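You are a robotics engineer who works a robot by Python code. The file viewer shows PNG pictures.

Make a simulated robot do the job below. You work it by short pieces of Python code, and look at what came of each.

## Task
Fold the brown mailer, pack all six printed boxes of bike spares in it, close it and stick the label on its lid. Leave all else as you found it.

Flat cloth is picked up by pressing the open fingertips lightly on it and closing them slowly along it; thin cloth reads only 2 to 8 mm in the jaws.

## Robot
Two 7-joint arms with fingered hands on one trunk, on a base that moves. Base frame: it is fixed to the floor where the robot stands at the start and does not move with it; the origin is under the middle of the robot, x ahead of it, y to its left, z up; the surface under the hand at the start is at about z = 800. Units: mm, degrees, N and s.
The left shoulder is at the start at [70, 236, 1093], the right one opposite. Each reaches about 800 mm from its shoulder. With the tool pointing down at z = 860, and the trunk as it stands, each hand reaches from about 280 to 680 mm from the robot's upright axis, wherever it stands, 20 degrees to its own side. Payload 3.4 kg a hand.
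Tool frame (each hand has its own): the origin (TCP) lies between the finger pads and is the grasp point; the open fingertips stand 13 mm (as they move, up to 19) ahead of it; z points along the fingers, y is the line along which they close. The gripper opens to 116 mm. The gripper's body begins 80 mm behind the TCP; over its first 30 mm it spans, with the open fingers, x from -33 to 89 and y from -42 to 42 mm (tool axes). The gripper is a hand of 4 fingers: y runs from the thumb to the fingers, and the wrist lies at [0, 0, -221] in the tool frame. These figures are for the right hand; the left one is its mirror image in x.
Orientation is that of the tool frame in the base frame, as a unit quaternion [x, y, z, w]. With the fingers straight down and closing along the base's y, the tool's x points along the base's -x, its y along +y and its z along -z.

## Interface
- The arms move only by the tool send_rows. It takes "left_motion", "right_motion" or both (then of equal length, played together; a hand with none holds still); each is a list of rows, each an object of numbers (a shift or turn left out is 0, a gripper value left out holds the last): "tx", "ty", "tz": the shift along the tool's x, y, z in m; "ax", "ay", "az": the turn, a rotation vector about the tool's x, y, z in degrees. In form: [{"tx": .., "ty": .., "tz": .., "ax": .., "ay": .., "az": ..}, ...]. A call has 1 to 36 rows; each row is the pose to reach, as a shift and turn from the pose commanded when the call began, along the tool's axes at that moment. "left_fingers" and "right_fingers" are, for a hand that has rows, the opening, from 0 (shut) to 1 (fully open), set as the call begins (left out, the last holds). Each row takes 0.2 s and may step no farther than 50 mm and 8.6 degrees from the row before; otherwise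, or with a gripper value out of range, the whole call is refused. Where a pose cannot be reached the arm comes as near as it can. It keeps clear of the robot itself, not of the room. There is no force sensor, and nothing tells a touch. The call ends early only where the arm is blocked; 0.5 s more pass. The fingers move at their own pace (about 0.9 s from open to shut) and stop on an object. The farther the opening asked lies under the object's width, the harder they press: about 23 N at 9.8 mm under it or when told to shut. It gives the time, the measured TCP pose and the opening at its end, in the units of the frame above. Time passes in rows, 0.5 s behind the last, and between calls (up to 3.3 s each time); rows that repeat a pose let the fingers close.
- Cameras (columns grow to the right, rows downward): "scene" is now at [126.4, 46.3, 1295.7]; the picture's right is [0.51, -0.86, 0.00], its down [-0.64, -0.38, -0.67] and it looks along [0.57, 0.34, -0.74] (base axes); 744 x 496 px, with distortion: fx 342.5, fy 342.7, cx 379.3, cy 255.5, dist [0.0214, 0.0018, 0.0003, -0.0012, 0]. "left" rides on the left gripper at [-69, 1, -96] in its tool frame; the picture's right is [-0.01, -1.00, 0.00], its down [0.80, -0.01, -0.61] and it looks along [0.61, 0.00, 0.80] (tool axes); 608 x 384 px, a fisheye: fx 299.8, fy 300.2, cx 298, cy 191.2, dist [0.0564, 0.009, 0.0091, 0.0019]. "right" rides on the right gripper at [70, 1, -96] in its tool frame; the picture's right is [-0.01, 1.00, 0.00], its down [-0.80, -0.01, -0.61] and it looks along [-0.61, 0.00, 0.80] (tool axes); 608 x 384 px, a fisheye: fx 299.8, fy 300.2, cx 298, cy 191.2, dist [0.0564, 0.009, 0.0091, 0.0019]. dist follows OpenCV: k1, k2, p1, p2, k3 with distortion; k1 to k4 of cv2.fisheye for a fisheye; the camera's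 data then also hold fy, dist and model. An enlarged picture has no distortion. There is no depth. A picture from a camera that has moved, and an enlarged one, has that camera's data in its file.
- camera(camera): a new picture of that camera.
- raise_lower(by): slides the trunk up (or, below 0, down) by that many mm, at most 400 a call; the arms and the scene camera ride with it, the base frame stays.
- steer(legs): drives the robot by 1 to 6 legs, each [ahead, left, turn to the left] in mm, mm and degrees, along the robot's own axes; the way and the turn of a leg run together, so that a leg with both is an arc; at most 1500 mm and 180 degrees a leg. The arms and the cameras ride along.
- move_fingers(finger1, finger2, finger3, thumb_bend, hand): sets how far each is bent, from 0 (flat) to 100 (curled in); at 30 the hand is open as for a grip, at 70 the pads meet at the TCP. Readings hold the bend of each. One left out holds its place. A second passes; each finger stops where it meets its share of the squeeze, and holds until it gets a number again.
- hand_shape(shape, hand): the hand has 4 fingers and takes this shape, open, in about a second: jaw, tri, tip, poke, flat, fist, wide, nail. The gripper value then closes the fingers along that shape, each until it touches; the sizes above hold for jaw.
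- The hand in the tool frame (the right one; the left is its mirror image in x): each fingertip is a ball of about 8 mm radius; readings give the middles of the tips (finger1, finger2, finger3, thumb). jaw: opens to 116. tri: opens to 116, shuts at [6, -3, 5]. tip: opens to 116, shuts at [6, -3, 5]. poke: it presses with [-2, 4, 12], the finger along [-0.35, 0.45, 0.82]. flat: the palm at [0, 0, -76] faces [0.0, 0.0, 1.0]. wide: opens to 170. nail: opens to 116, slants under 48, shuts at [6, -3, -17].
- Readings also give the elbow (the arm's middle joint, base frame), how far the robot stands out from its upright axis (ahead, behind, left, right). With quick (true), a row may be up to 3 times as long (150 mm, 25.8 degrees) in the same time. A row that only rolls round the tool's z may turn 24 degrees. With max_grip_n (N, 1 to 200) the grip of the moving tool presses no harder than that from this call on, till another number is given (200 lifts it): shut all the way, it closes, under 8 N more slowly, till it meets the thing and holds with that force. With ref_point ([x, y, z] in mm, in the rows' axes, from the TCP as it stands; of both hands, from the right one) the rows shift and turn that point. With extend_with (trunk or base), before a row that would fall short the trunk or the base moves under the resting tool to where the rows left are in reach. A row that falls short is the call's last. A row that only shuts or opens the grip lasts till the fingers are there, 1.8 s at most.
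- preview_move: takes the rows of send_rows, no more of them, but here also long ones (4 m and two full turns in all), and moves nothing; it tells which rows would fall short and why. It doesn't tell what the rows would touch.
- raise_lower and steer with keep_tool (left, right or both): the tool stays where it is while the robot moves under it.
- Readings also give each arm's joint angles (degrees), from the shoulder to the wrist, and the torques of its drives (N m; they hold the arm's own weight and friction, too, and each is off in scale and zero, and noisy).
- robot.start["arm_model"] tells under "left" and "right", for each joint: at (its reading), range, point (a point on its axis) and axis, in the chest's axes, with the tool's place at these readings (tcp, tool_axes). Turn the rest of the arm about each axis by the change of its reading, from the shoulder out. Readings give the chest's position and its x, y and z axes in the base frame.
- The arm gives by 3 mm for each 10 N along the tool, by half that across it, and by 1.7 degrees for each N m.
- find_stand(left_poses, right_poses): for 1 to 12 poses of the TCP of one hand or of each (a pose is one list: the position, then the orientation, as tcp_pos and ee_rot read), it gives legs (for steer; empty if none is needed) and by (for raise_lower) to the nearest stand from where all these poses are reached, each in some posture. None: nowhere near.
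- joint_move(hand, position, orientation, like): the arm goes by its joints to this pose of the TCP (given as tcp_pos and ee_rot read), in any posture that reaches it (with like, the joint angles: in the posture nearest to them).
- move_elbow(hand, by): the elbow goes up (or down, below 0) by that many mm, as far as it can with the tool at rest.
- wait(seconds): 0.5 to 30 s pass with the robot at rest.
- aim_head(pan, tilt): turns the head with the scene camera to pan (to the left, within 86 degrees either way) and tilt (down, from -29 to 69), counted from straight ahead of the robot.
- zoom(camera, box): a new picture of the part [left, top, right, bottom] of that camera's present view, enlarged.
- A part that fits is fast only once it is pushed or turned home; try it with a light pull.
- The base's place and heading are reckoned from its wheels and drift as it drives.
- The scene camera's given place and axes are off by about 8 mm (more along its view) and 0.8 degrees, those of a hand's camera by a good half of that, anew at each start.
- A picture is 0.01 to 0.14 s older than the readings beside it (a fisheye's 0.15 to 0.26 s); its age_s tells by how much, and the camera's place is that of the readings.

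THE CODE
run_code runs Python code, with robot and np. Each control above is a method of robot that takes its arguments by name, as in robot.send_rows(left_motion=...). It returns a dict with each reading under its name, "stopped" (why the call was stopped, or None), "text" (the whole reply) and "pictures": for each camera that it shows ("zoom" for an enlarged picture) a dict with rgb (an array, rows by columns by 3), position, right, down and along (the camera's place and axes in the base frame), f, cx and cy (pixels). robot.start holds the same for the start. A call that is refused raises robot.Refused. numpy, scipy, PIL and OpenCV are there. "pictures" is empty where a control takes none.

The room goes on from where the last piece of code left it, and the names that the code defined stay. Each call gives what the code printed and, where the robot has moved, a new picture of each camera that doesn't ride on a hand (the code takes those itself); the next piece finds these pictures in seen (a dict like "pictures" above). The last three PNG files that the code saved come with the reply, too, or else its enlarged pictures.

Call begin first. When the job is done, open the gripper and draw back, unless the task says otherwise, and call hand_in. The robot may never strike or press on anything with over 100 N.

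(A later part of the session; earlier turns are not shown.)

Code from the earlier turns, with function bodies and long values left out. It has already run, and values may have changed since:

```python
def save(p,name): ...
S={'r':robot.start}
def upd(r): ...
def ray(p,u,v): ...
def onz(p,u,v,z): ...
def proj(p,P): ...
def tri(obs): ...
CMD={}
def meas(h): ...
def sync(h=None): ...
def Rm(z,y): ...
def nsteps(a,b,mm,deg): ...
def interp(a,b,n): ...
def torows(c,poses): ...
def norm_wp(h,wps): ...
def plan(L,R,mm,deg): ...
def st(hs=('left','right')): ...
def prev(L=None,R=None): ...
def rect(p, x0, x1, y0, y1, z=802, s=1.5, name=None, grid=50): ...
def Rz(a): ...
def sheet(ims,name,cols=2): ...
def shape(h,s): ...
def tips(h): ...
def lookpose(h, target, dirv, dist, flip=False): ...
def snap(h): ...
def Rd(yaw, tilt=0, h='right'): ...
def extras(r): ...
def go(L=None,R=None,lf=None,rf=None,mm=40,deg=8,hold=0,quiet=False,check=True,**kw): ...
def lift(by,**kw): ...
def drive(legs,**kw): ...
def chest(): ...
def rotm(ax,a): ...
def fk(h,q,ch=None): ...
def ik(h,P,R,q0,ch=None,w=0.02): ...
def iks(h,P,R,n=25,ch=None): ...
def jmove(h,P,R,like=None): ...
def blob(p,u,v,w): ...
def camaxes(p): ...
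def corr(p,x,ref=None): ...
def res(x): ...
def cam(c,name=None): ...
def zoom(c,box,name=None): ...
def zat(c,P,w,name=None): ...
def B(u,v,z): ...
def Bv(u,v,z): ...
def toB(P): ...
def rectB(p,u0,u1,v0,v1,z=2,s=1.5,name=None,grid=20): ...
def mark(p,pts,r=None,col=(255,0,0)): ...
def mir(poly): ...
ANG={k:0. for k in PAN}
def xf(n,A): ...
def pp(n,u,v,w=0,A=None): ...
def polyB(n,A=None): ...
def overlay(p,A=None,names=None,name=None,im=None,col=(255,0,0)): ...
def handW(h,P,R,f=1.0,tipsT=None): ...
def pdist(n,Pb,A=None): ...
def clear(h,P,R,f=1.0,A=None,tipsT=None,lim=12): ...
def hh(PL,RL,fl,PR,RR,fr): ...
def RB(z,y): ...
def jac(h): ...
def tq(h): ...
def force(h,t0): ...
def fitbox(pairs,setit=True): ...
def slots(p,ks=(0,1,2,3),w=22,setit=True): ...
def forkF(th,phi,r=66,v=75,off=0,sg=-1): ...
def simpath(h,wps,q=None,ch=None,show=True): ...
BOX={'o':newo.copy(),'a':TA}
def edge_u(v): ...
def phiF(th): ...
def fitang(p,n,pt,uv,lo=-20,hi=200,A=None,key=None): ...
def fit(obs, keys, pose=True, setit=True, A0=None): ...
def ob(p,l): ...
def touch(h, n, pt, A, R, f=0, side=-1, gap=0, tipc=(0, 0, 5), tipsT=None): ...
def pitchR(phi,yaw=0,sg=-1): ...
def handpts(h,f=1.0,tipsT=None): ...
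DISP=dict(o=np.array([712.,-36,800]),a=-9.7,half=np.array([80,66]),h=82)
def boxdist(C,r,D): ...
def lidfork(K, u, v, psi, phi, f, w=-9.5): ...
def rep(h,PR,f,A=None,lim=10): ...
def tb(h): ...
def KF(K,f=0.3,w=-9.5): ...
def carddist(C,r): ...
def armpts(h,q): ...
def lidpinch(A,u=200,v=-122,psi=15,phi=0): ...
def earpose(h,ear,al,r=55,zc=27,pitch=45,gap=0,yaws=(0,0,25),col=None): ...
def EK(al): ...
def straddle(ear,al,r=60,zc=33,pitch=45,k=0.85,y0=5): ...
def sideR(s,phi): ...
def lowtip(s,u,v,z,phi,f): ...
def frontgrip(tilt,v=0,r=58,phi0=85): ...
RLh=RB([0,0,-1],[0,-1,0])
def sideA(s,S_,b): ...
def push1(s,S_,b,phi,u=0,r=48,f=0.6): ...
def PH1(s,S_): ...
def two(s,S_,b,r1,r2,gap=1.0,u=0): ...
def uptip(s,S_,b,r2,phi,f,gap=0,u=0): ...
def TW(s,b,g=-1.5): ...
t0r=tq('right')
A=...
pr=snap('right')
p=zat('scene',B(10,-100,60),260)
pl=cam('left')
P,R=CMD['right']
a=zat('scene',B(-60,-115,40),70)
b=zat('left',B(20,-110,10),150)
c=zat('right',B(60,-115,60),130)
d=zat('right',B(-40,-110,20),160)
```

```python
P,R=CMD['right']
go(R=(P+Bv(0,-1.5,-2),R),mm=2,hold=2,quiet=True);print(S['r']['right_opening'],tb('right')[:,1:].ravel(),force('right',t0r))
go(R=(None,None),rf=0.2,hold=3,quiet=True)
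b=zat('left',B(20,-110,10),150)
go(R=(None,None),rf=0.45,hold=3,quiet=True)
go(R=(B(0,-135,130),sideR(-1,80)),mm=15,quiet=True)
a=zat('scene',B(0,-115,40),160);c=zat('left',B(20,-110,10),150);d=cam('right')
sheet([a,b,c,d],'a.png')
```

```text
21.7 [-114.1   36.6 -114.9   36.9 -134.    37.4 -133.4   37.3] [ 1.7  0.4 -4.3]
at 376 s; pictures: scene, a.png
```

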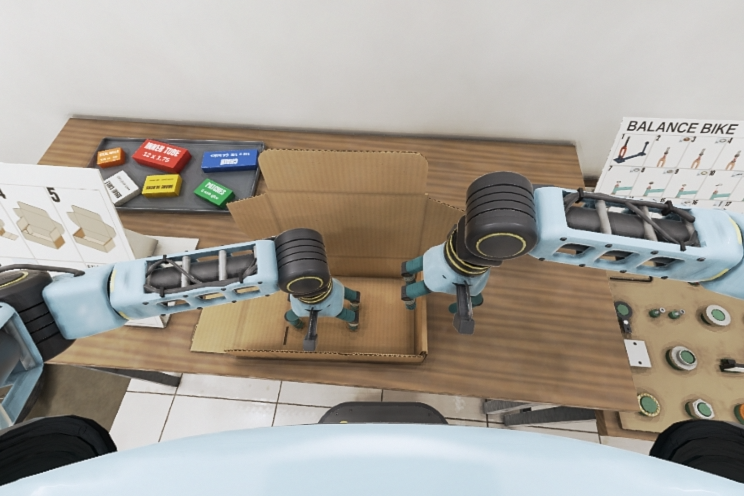

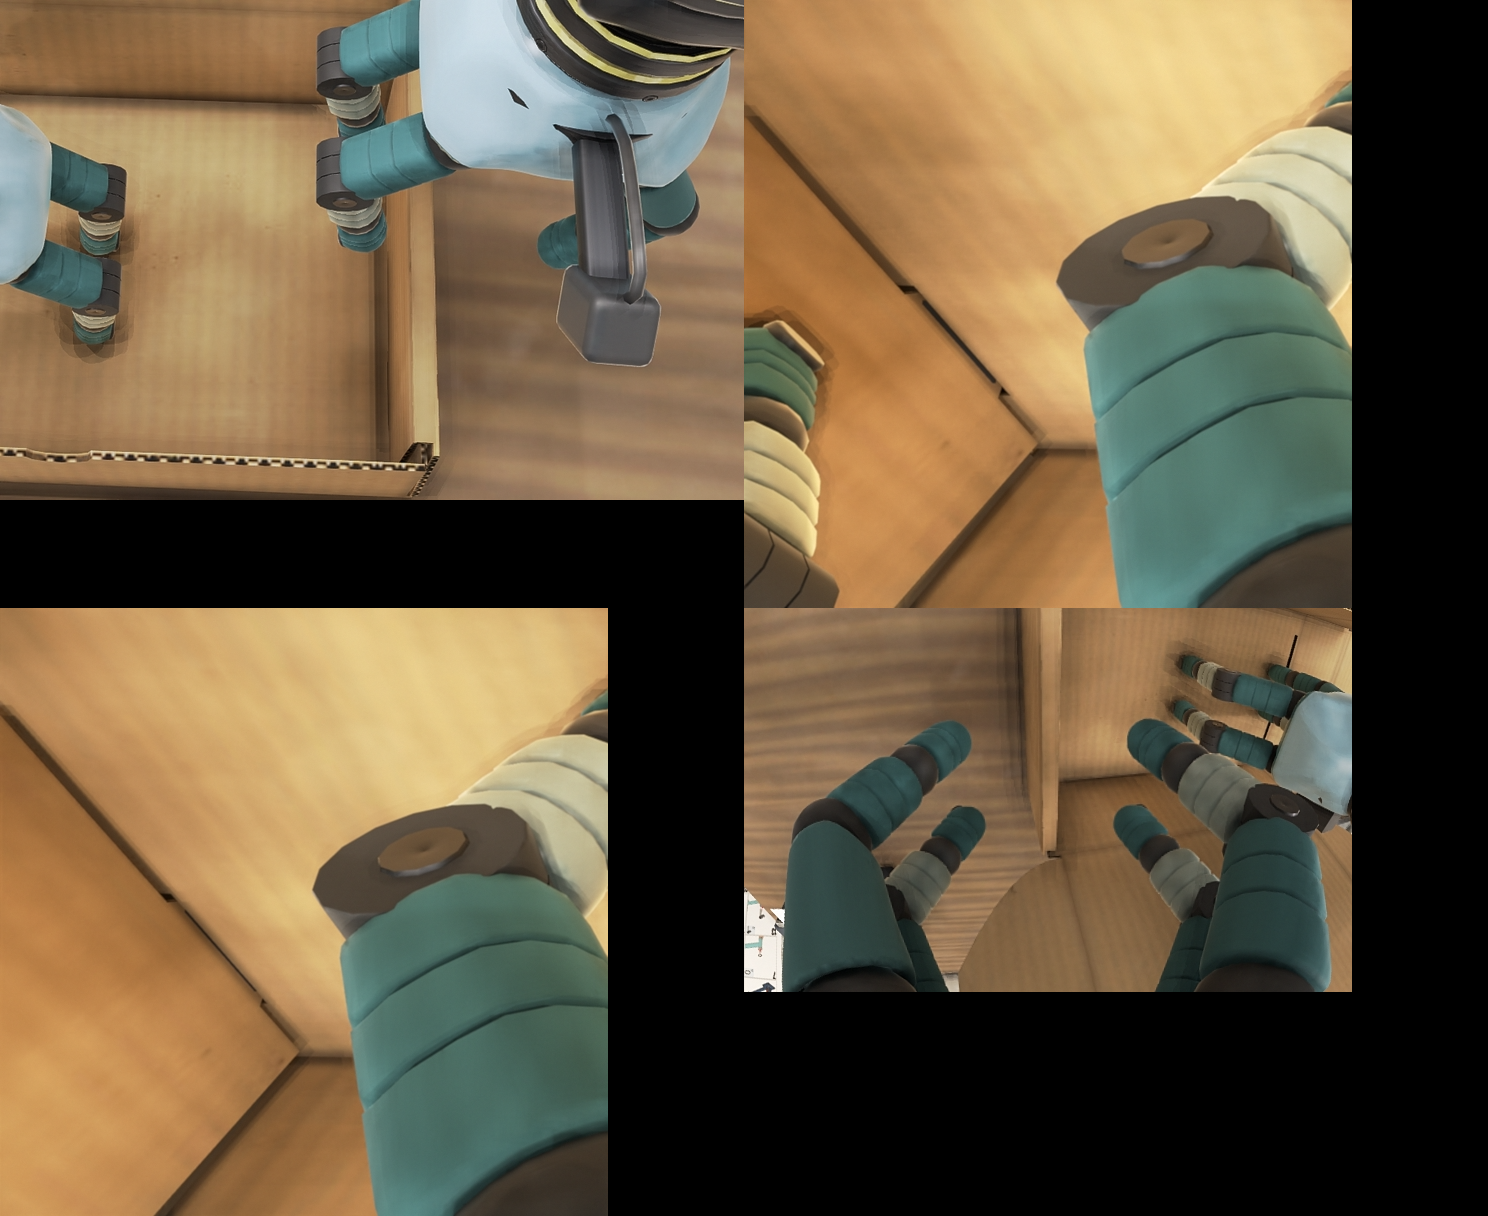

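```python
ANG.update(sideA(-1,90,180));ANG.update(eKR=90,eFR=90,F=89,K=90)
go(L=[(B(-5,50,125),RLh),(B(-40,90,150),RLh)],mm=25,quiet=True)
def wallgrip(s,z=45,u=0): R=sideR(s,90);return B(u,s*126.5,z)-R.apply([0,0,5]),R
g=wallgrip(-1)
go(R=[(g[0]+[0,0,60],g[1]),g],rf=0.35,mm=15,quiet=True)
go(R=(None,None),rf=0,hold=3)
old=dict(BOX);new={'o':np.array([530.,235,800]),'a':22.}
W=[]
for t in np.linspace(0,1,9)[1:]:
    BOX={'o':old['o']+(new['o']-old['o'])*t,'a':old['a']+(new['a']-old['a'])*t};W.append(wallgrip(-1,46))
    print(boxdist(*handW('right',*W[-1],0),DISP),end=' ')
go(R=W,mm=8,deg=2.5,hold=1)
go(R=(None,None),rf=0.35,hold=2,quiet=True)
go(R=(CMD['right'][0]+[0,0,75],None),mm=20,quiet=True)
p=zat('scene',B(0,40,40),440);overlay(p,name='a.png')
```

```text
right [527.3 205.2 848.3] err [-1.6  2.3 -1.7] 0.3 deg open 7.9 J [54.7, 34.9, -89.4, 119.2, 54.9, -87.4, -3.1] elb [447.1, -87.5, 1104.9]
132.3147297829653 118.4462164904488 105.13909461924146 92.41631643604623 80.3020975315325 68.82291007727778 58.00913959864259 47.89793788427648 right [577.1 117.8 849.8] err [-0.3  0.1 -1.2] 0.4 deg open 7.8 J [60.4, 48.3, -89.7, 115.8, 62.2, -79.1, -47.3] elb [423.0, -137.3, 1141.8]
at 390 s; pictures: scene, a.png
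```

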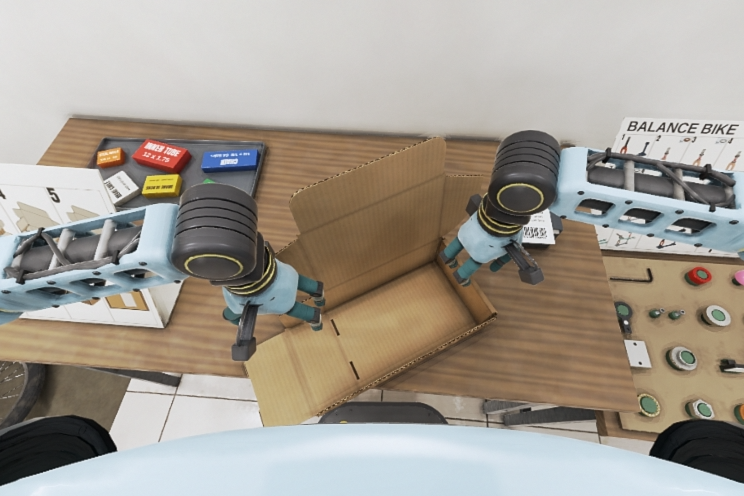

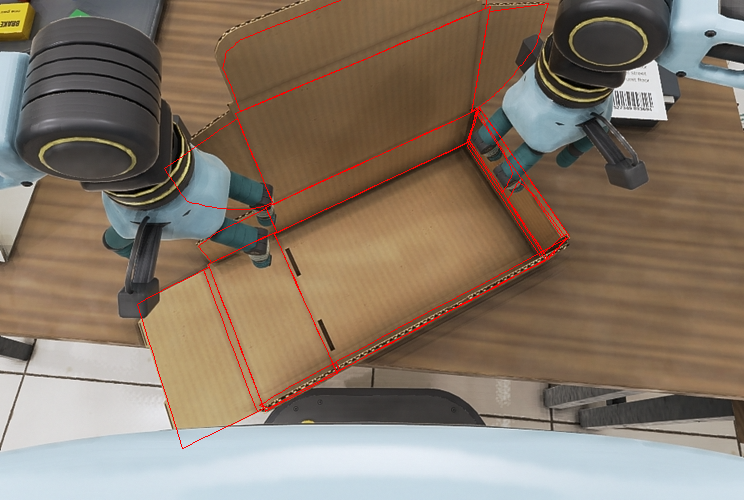

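```python
drive([[-90,0,0]])
upd(robot.aim_head(pan=0,tilt=60))
p=zat('scene',B(0,40,40),440);slots(p,(2,3),w=20,setit=False);overlay(p,name='a.png');st()
```

```text
None {} [132.5, 316.6, -5.8]
box [529.4 235.9] 21.86 res [0.5 0.5]
left [422.9 431.7 949.8] err [ 0.3 -0.1  0.1] 0.0 deg open 87.4 J [49.7, 54.1, -69.2, 143.0, 65.7, -99.8, -8.7] elb [384.2, 734.1, 1133.0]
right [483.2 126.1 925.2] err [ 0.3 -0.1 -0.1] 0.0 deg open 40.9 J [68.0, 51.1, -85.3, 123.3, 71.3, -87.0, -45.4] elb [330.0, -138.1, 1174.0]
at 393 s; pictures: scene, a.png
```

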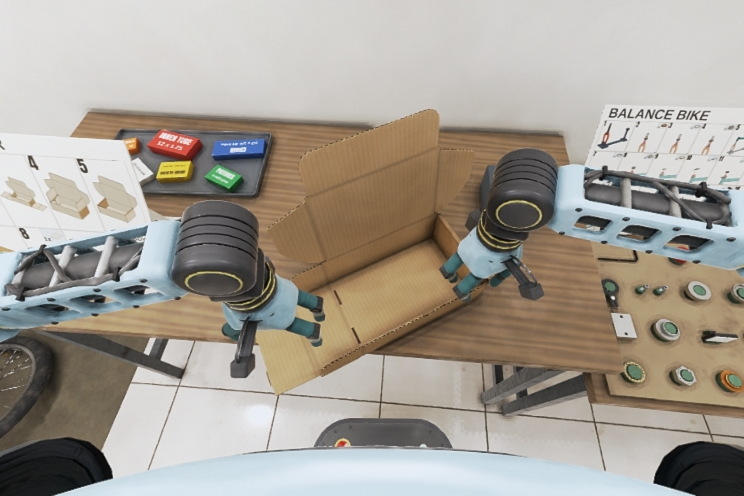

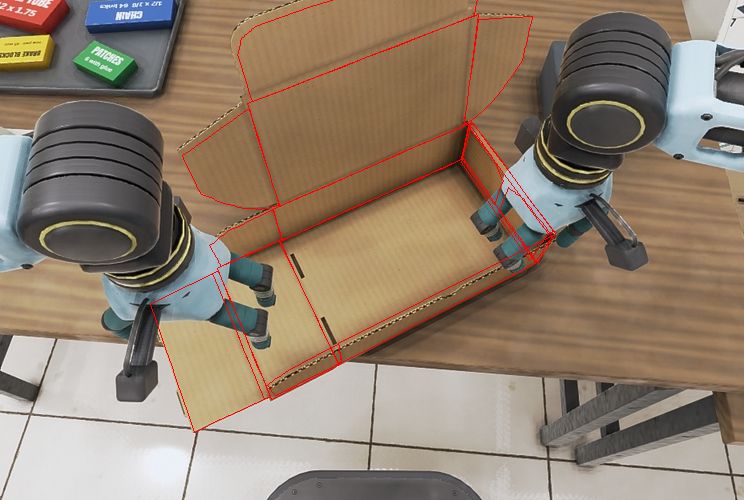

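```python
fit(ob(p,[('base',(-43.6,123.2),(327,330)),('base',(43.6,123.2),(297,265)),('IL',(-77,292),(195,432)),('lid',(323.5,118.5),(244,93)),('eKL',(159.5,126.5),(273,208)),('flR',(293,-187.5),(532,17)),('base',(82.5,-121.5),(456,164)),('eFL',(-143,204),(269,392))]),['lid','K','F'])
RRh=RB([0,0,-1],[0,1,0])
wr=[(B(-15,-70,115),RRh),(B(-5,-45,100),RRh),(B(-5,-45,26),RRh)]
print([clear('right',*w,0.75) for w in wr])
go(R=wr[:2],rf=0.75,mm=25,quiet=True);go(R=wr[2],mm=15,quiet=True);t0r=tq('right')
go(R=(B(-5,-45,10),RRh),mm=4,hold=1);print(force('right',t0r))
def chkpath(h,wps,f=0,q=None):
    q=np.array(S['r'][h+'_joint angles'],float) if q is None else q;a=CMD[h] if True else None
    for w in wps:
        em=0;cd=999
        for P,R in interp(a,w,nsteps(a,w,40,10)):
            q,e=ik(h,P,R,q);em=max(em,e);cd=min(cd,carddist(*handW(h,P,R,f)),carddist(*armpts(h,q)))
        a=w;print(np.round(w[0]),'q',np.round(q),'e%.1f'%em,'card %.0f'%cd)
EFL=lambda a: earpose('left','eFL',a)
EKL=lambda al: earpose('left','eKL',al,r=np.interp(al,[0,60,125],[58,55,46]),yaws=(3,2,0))
w0=EFL(-14)
chkpath('left',[(B(-60,240,130),sideR(1,65)),(w0[0]+Bv(0,45,25),w0[1]),w0,EFL(60),EFL(125),EFL(60),(B(20,260,70),w0[1]),EKL(-12),EKL(60),EKL(125)])
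```

```text
box [528.5 234.8] 21.24 {'lid': -7.3, 'K': 89.0, 'F': 81.5} res [1.4 1.  3.2 2.8 0.6 3.6 3.6 0.9]
[{'table': 102.0}, {'table': 87.0}, {'table': 13.0, 'base': (10.0, 6), 'TR': (10.6, 11), 'IR': (8.9, 11)}]
right [540.  191.5 814.9] err [-0.1  0.4  4.9] 0.2 deg open 86.0 J [60.0, 29.1, -90.3, 93.8, 62.3, -77.3, -49.0] elb [378.2, -56.9, 1114.6]
[  1.7   1.9 -17.1]
[386. 437. 930.] q [  70.   80. -104.  142.   72.  -49.   -5.] e52.7 card 250
[321. 395. 852.] q [  30.   79. -109.  142.  -32.  -26.   59.] e49.8 card 260
[337. 353. 827.] q [  32.   65. -109.  136.  -22.  -34.   55.] e0.0 card 294
[406. 370. 838.] q [  47.   69. -110.  134.   -4.  -25.   48.] e0.0 card 261
[468. 327. 840.] q [  74.   52. -122.  115.   88.  -14.  -37.] e0.1 card 183
[406. 370. 838.] q [ 23.  70. -85. 134.   9. -25.  29.] e0.0 card 208
[453. 484. 870.] q [ 40.  92. -92. 131.  96. -10. -52.] e0.1 card 165
[582. 454. 832.] q [ 46.  69. -86. 105.  98. -19. -46.] e0.0 card 93
[524. 416. 833.] q [ 37.  70. -83. 117.  63. -18. -15.] e0.0 card 124
[504. 349. 833.] q [ 30.  59. -76. 119.  43. -27.   2.] e0.0 card 180
at 397 s; pictures: scene
```

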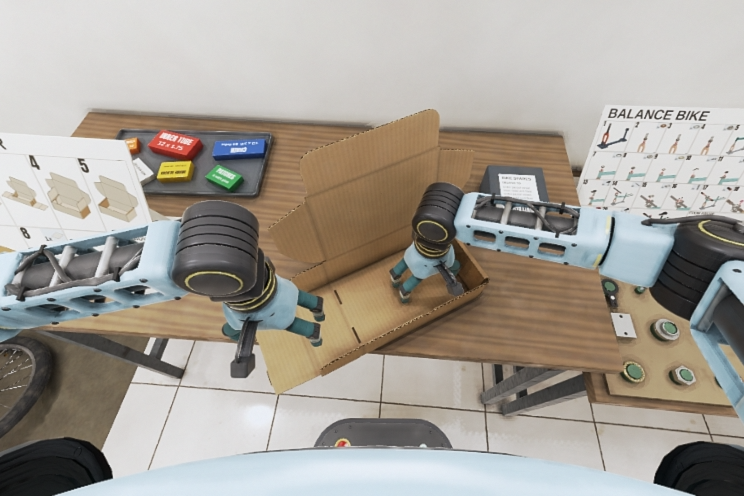

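```python
keep=dict(CMD)
lift(90,keep_tool='both');st()
print(toB(meas('right')[0]),force('right',t0r))
```

```text
None {} [126.9, 315.4, 1329.1]
left [421.8 432.9 949.6] err [0. 0. 0.] 0.0 deg open 87.4 J [41.8, 53.3, -78.7, 134.0, 50.4, -88.9, -13.1] elb [366.7, 730.7, 1193.5]
right [540.5 191.5 815.1] err [0. 0. 0.] 0.0 deg open 87.1 J [53.9, 22.6, -95.0, 78.1, 59.1, -66.2, -53.2] elb [375.4, -24.1, 1172.7]
[ -4.5 -44.7  15.1] [  0.9   1.2 -17. ]
at 399 s; pictures: scene
```

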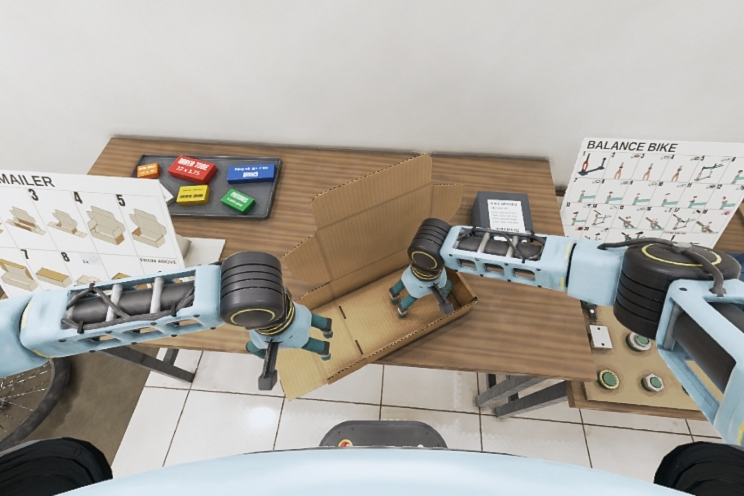

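```python
CMD['right']=keep['right']
ANG['F']=83
w0=EFL(-14)
wl=[(B(-60,240,130),sideR(1,65)),(w0[0]+Bv(0,45,25),w0[1]),w0]
chkpath('left',wl);print([clear('left',*w,0) for w in wl])
go(L=wl,lf=0,mm=25,quiet=True)
go(L=[EFL(a) for a in range(-5,127,10)],mm=8,deg=4,hold=2)
pa=zat('scene',B(0,110,40),200);ra=cam('left')
go(L=[EFL(a) for a in (110,90,70,60)],mm=12,deg=6,hold=1,quiet=True)
p=zat('scene',B(0,110,40),200);pl=snap('left')
sheet([overlay(pa,{'eFL':125}),overlay(p,{'eFL':82}),overlay(ra,{'eFL':125}),overlay(pl,{'eFL':82})],'a.png')
```

```text
[386. 437. 930.] q [ 26.  77. -81. 142.  31. -46.  14.] e2.7 card 265
[323. 396. 853.] q [-11.  66. -69. 124. -24. -16.  42.] e0.0 card 289
[339. 354. 828.] q [ -2.  56. -75. 116. -17. -20.  36.] e0.0 card 311
[{'table': 114.1}, {'table': 36.1}, {'table': 11.1}]
left [469.3 326.2 840.2] err [ 0.5 -1.6  1.7] 0.2 deg open 0.0 J [71.3, 36.9, -134.4, 97.7, 29.5, 4.9, 24.3] elb [444.2, 667.7, 1235.2]
at 413 s; pictures: scene, a.png
```

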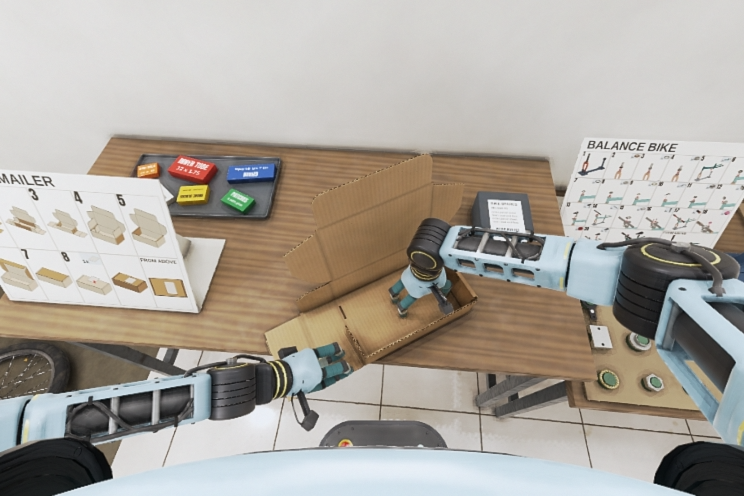

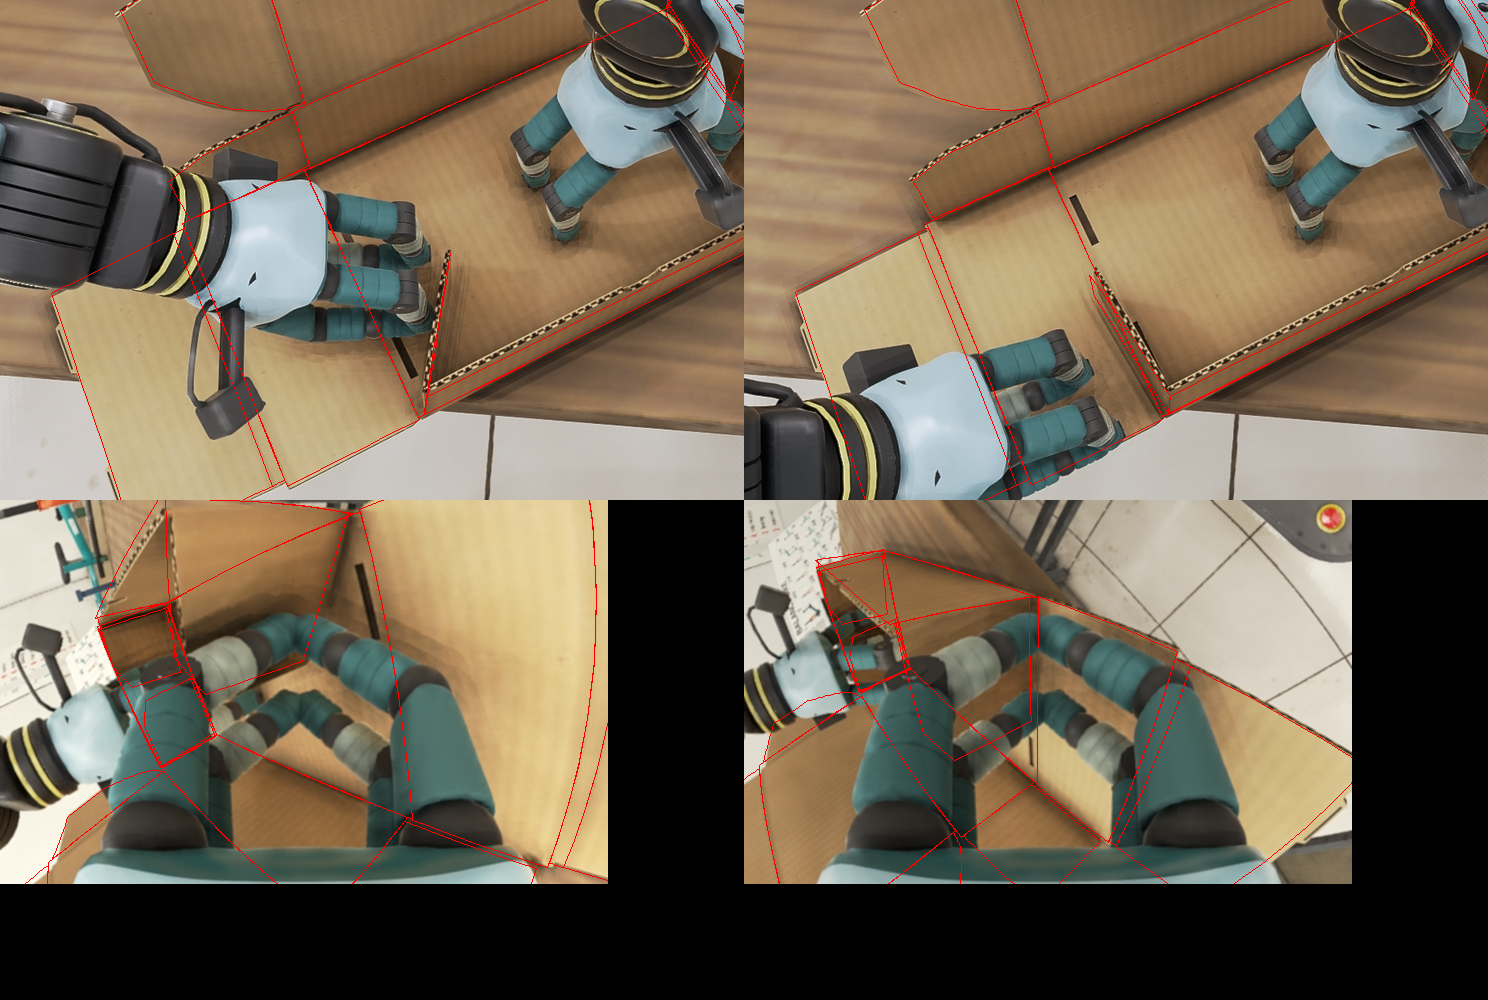

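```python
ANG['eFL']=84;ANG['F']=87
w0=EKL(-12)
wl=[(B(-30,240,55),w0[1]),(w0[0]+Bv(0,55,20),w0[1]),w0]
chkpath('left',wl)
a=CMD['left']
for w in wl:
    print([clear('left',*x,0,lim=8) for x in interp(a,w,4)]);a=w
go(L=wl,mm=20,quiet=True)
go(L=[EKL(a) for a in range(-5,127,10)],mm=8,deg=4,hold=2)
pa=zat('scene',B(0,110,40),200);ra=cam('left')
go(L=[EKL(a) for a in (110,90,70,60)],mm=12,deg=6,hold=1,quiet=True)
p=zat('scene',B(0,110,40),200);pl=snap('left')
sheet([overlay(pa,{'eKL':125}),overlay(p,{'eKL':82})],'a.png')
```

```text
[414. 448. 855.] q [  7.  73. -74. 118.  -2.  -6.  35.] e0.0 card 214
[562. 505. 852.] q [  62.   64. -119.   93.    1.   13.   53.] e0.0 card 75
[582. 454. 832.] q [  59.   54. -116.   87.    3.    9.   54.] e0.0 card 90
[{'table': 24.1}, {'table': 28.7}, {'table': 33.2}, {'table': 37.8}]
[{'table': 36.9}, {'table': 36.1}, {'table': 35.2}, {'table': 34.4}]
[{'table': 29.4}, {'table': 24.4}, {'table': 19.4}, {'table': 14.4}]
left [504.7 346.8 833.7] err [ 1.  -2.   0.9] 0.3 deg open 0.0 J [46.5, 48.7, -105.6, 100.9, 5.8, -11.4, 44.5] elb [378.0, 718.2, 1187.4]
at 425 s; pictures: scene, a.png
```

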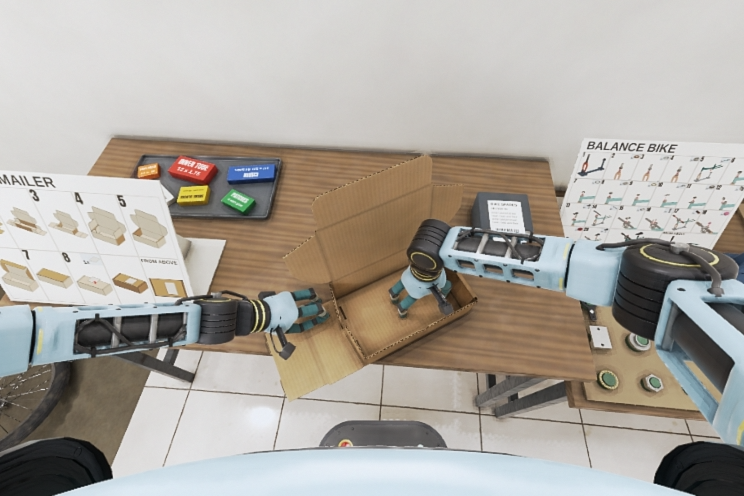

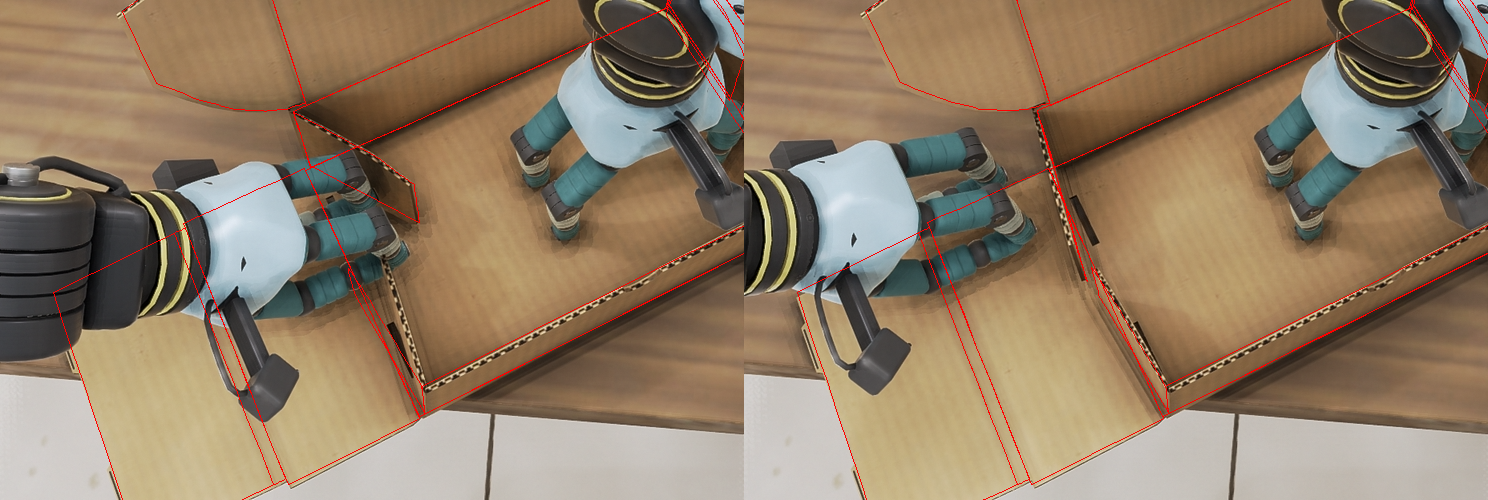

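```python
ANG['eKL']=83
f=0.6
wl=[lowtip(1,20,260,50,40,f),lowtip(1,-42,325,35,32,f),lowtip(1,-42,322,-22,28,f),lowtip(1,-42,268,-22,28,f)]
chkpath('left',wl,f)
go(L=wl[0],mm=20,quiet=True);go(L=wl[1:],lf=f,mm=15,quiet=True)
pl=snap('left');a=overlay(pl)
go(L=[push1(1,0,0,28,-42,r=50),push1(1,8,4,30,-38),push1(1,15,8,30,-25)],mm=6,quiet=True)
P1=np.array([(15,8,30,-25),(25,12,30,-8),(40,16,28,0),(55,22,28,0),(70,32,30,0),(85,45,33,0),(90,55,35,0)],float)
go(L=[PH1(1,S_)[0] for S_ in range(20,56,5)],mm=8,deg=4,hold=1)
A=PH1(1,55)[1]
pl=snap('left');p=zat('scene',B(10,130,60),220)
sheet([overlay(p,A),overlay(pl,A),a],'a.png')
```

```text
[461. 462. 886.] q [ 36.  77. -97. 114.   5.   5.  35.] e0.0 card 162
[378. 505. 874.] q [  7.  82. -84. 110.  32.  27.  -4.] e0.0 card 182
[378. 505. 818.] q [  7.  69. -86.  92.  29.  37.  -1.] e0.0 card 182
[398. 455. 818.] q [  9.  64. -84.  95.  30.  28.  -2.] e0.0 card 185
left [464.5 403.4 958.3] err [ 2.2 -1.6  0.9] 0.2 deg open 69.1 J [16.5, 76.7, -73.3, 124.0, 15.5, 5.7, 23.7] elb [277.6, 797.6, 1247.6]
at 438 s; pictures: scene, a.png
```

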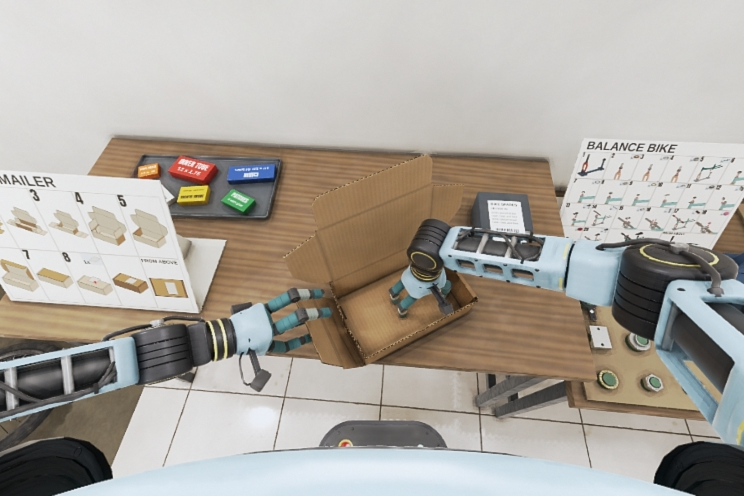

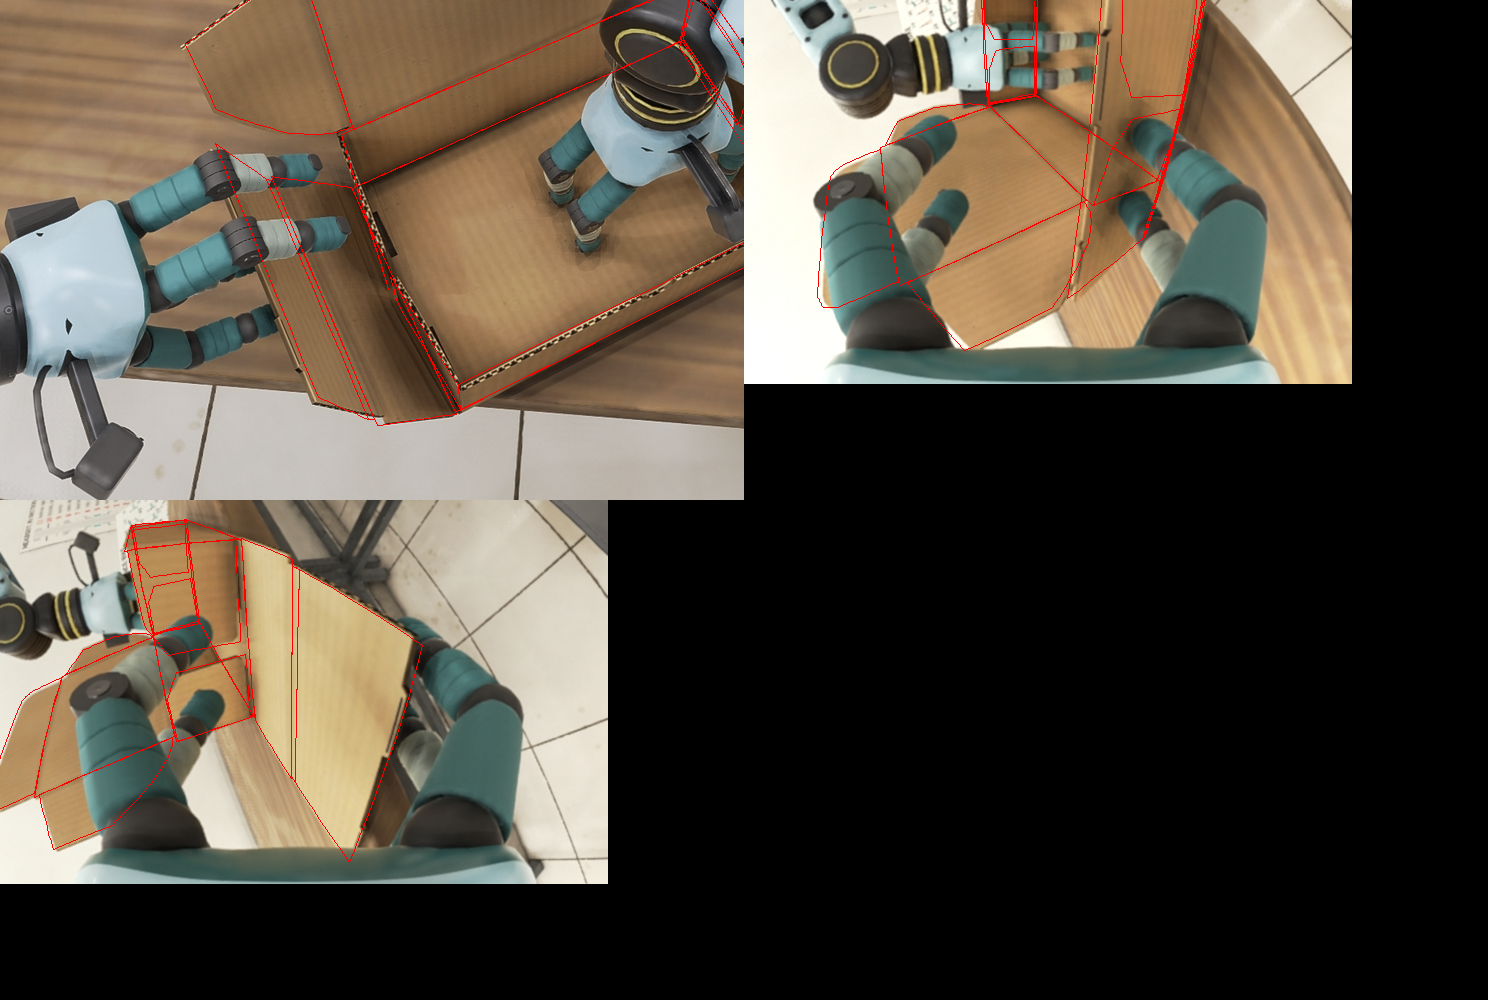

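```python
print([round(hh(*PH1(1,S_)[0],0.6,*CMD['right'],0.75)) for S_ in(85,90)],[round(hh(*TW(1,b)[0],TW(1,b)[1],*CMD['right'],0.75)) for b in(100,130,160)])
go(L=[PH1(1,S_)[0] for S_ in (60,65,70,75,80,85,88,90)],mm=7,deg=4,hold=1,quiet=True)
pa=zat('scene',B(10,100,60),220)
go(L=[PH1(1,S_)[0] for S_ in (85,78,70,62,55,48,42)],mm=12,deg=5,hold=1,quiet=True)
f=0.65
wa,_=uptip(1,58,30,50,15,f,gap=25)
seq=[uptip(1,S_,b,50,phi,f) for S_,b,phi in((58,30,15),(66,35,17),(74,41,21),(82,48,27))]
go(L=[(CMD['left'][0]+Bv(0,45,0),None),wa],lf=f,mm=15,quiet=True)
pb=zat('scene',B(10,150,60),220)
go(L=[w for w,A in seq]+[TW(1,55,2)[0]],mm=6,deg=3,quiet=True)
go(L=TW(1,68,1.5)[0],mm=4,deg=3,quiet=True)
for b,g in ((85,0.5),(100,0)):
    w,f_,phi,A=TW(1,b,g);go(L=w,lf=f_,mm=5,deg=4,quiet=True);print(b,S['r']['left_opening'],f_*116,tb('left')[:,1:].ravel())
pl=snap('left');p=zat('scene',B(10,100,60),220)
sheet([overlay(pa,PH1(1,90)[1]),overlay(pb,sideA(1,58,30)),overlay(p,A),overlay(pl,A)],'a.png')
```

```text
[58, 42] [50, 48, 45]
85 72.6 67.24764126267533 [ 69.  108.6  69.6 107.4 140.1  46.4 140.6  47.6]
100 55.0 61.26268630572219 [ 72.5  86.6  73.4  86.  135.2  48.8 134.4  47.8]
at 459 s; pictures: scene, a.png
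```

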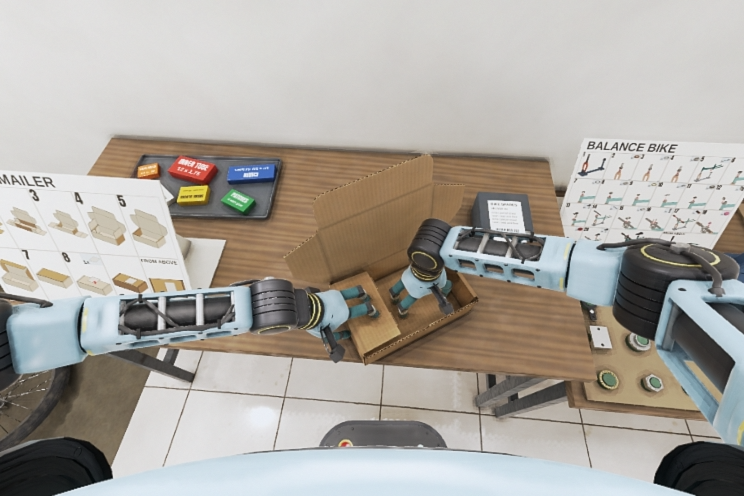

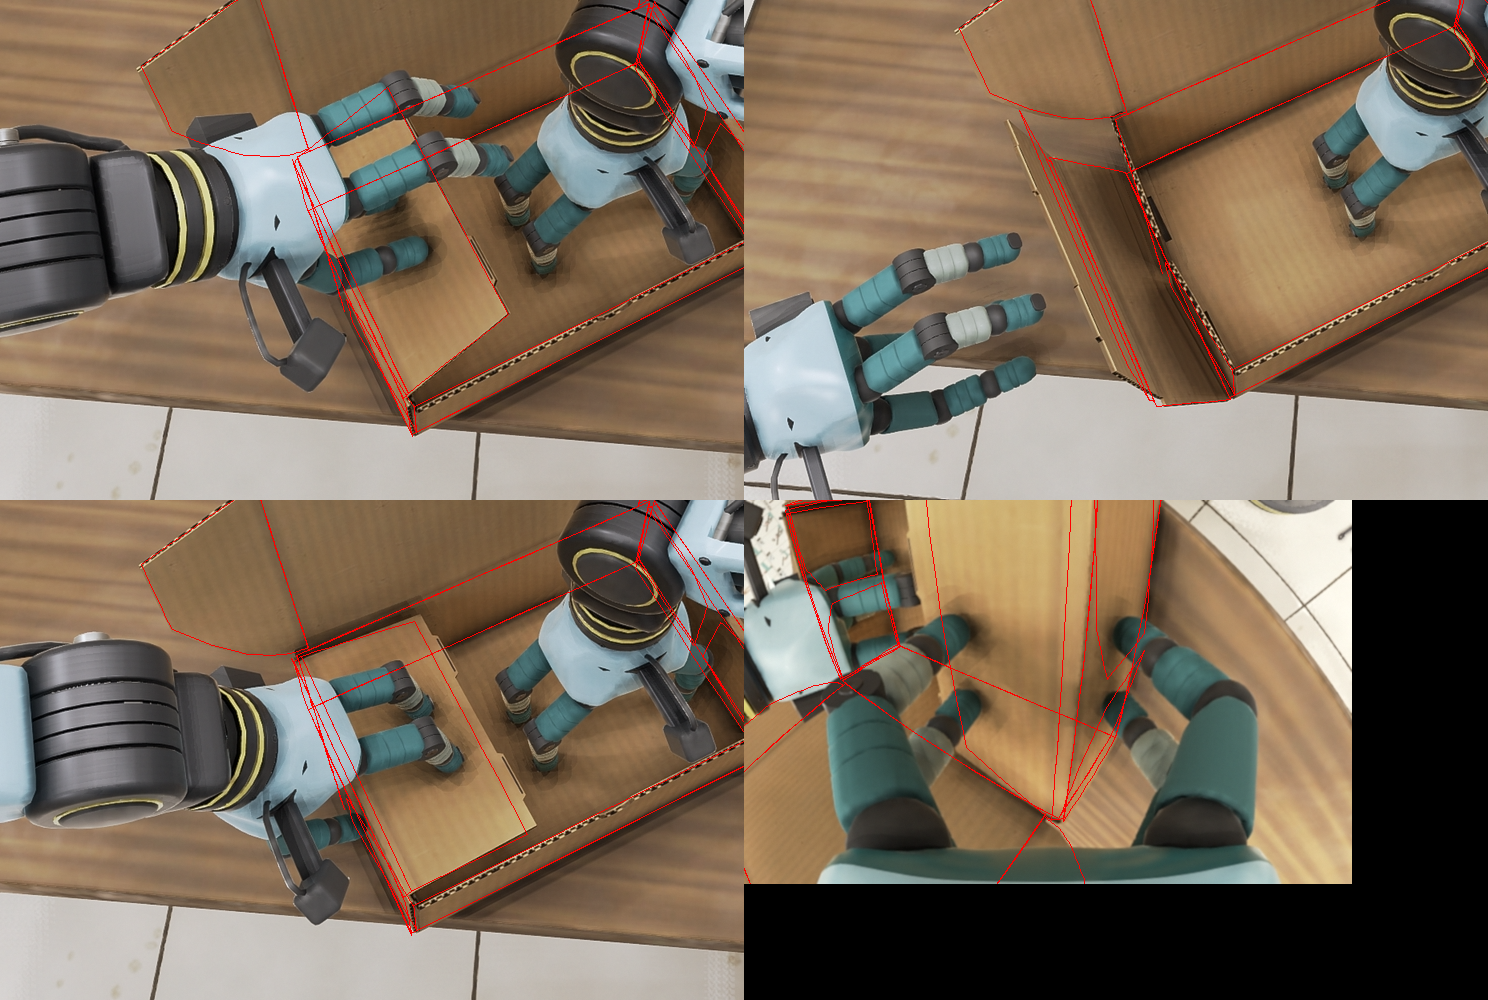

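```python
t0l=tq('left')
for b in (112,124,135,145,154):
    w,f_,phi,A=TW(1,b,1.0);go(L=w,lf=f_,mm=4,deg=4,quiet=True);print(b,S['r']['left_opening'],round(f_*116,1),tb('left')[:,1:].ravel(),force('left',t0l))
z0=CMD['left'][0][2]
for b,dz in ((163,0),(172,1),(180,2)):
    w,f_,phi,A=TW(1,b,0);P=w[0].copy();P[2]=z0+dz;go(L=(P,w[1]),lf=f_,mm=3,deg=4,hold=1,quiet=True);print(b,S['r']['left_opening'],round(f_*116,1),tb('left')[:,1:].ravel(),force('left',t0l))
go(L=(None,None),lf=0,hold=3,quiet=True);print(S['r']['left_opening'],tb('left')[:,1:].ravel(),force('left',t0l))
a=zat('scene',B(-30,115,40),130);b=zat('right',B(20,110,10),170)
sheet([a,b],'a.png')
```

```text
112 57.3 56.7 [ 68.7  77.1  69.8  78.3 136.3  46.4 136.4  47. ] [ 1.2  1.4 -1.8]
124 45.7 50.5 [ 78.   66.2  78.5  65.9 135.4  47.4 136.6  47.3] [ 2.2 -0.2 -2.1]
135 42.1 44.4 [ 78.8  57.   80.1  57.4 136.1  45.4 135.1  44.9] [ 0.5 -0.7 -3.6]
145 37.7 38.5 [ 84.6  49.1  84.6  48.5 135.   41.7 135.   41.2] [ 3.3  0.8 -2.3]
154 31.0 32.3 [ 95.5  42.3  97.2  42.1 137.5  38.5 136.6  39.1] [ 3.  -0.6 -0.9]
163 24.3 24.5 [100.5  41.1 101.1  41.3 134.1  38.7 133.1  40.2] [1.5 0.3 3.8]
172 23.9 17.1 [102.   41.  102.6  41.2 134.2  40.4 134.4  41.9] [0.4 6.2 6.5]
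180 23.5 10.0 [105.4  40.7 106.4  41.6 137.4  40.7 136.6  42.9] [-0.3  6.4  6.5]
23.5 [105.5  40.5 106.5  41.4 136.7  40.7 136.8  42.7] [-0.6  6.7  6.3]
at 468 s; pictures: scene, a.png
```

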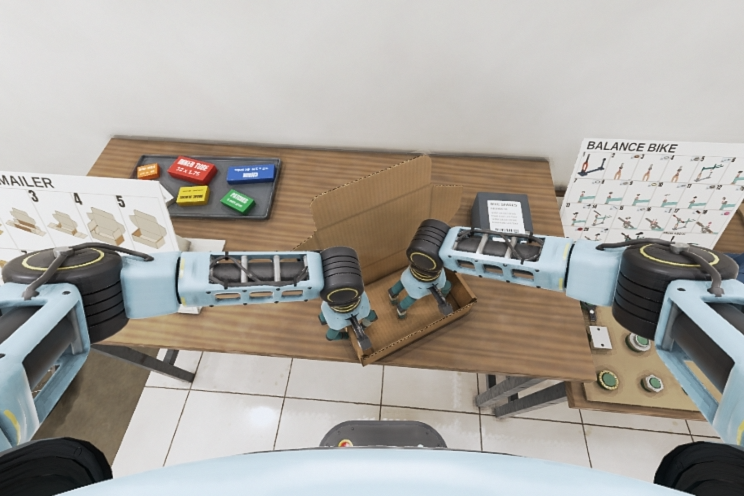

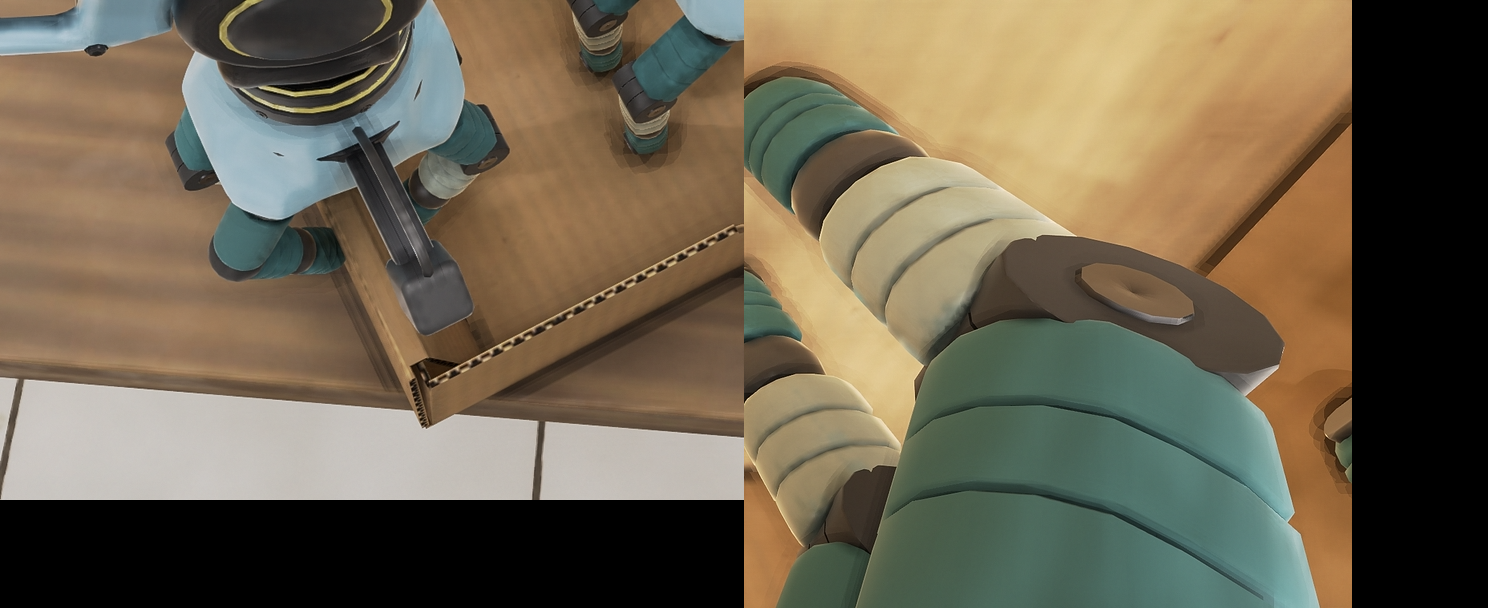

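```python
R=sideR(1,90)
go(L=(B(0,120,44),R),lf=0.27,mm=3,hold=2,quiet=True);print(S['r']['left_opening'],tb('left')[:,1:].ravel(),force('left',t0l))
go(L=(B(0,119,36),R),lf=0.33,mm=3,hold=1,quiet=True)
go(L=(B(0,118,28),R),mm=3,hold=1,quiet=True);print(S['r']['left_opening'],tb('left')[:,1:].ravel(),force('left',t0l))
go(L=(B(0,125,28),R),lf=0,mm=2,hold=3,quiet=True);print(S['r']['left_opening'],tb('left')[:,1:].ravel(),force('left',t0l))
a=zat('scene',B(-30,115,40),130);b=zat('right',B(-30,115,10),170)
sheet([a,b],'a.png')
```

```text
31.0 [ 99.6  43.4  98.6  43.4 139.4  43.3 139.7  43.7] [2.2 0.5 1.8]
37.9 [ 89.2  24.1  88.9  24.9 142.6  24.3 143.4  23.5] [1.7 2.3 2.5]
15.2 [114.3  24.6 113.8  25.2 134.5  24.8 133.2  25.9] [ 4.  -3.7  7.2]
at 475 s; pictures: scene, a.png
```

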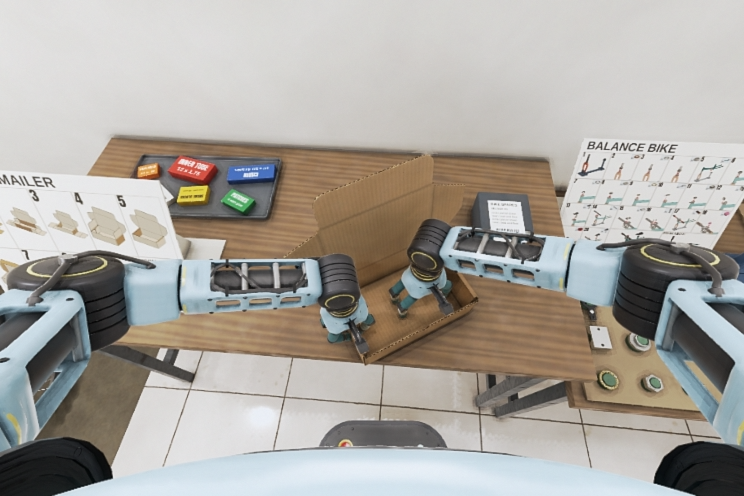

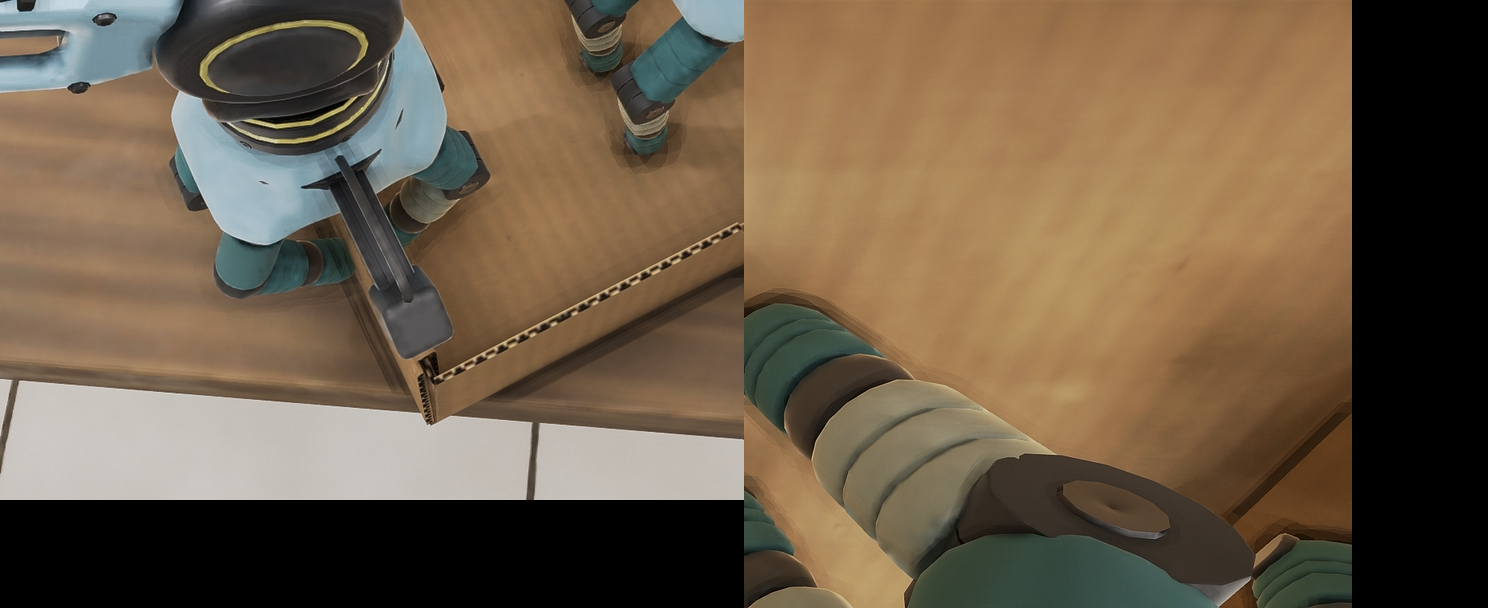

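```python
go(L=(B(0,126,25),None),mm=2,hold=2,quiet=True);print(S['r']['left_opening'],tb('left')[:,1:].ravel(),force('left',t0l))
go(L=(None,None),lf=0.2,hold=3,quiet=True)
go(L=(None,None),lf=0.45,hold=3,quiet=True)
go(L=(B(0,130,130),None),R=(B(-5,-45,120),None),mm=15,quiet=True)
ANG.update(sideA(1,90,180));ANG.update(eKL=90,eFL=90)
go(L=(B(-60,230,150),None),R=(B(-90,-130,150),None),mm=25,quiet=True)
p=zat('scene',B(10,0,60),300);overlay(p,name='a.png')
sheet([zat('right',B(0,120,5),170),zat('left',B(0,-120,5),150)],'b.png')
```

```text
14.9 [114.4  24.3 114.3  23.8 133.2  24.3 133.3  25.6] [ 2.5 -3.2  1.1]
at 483 s; pictures: scene, a.png, b.png
```

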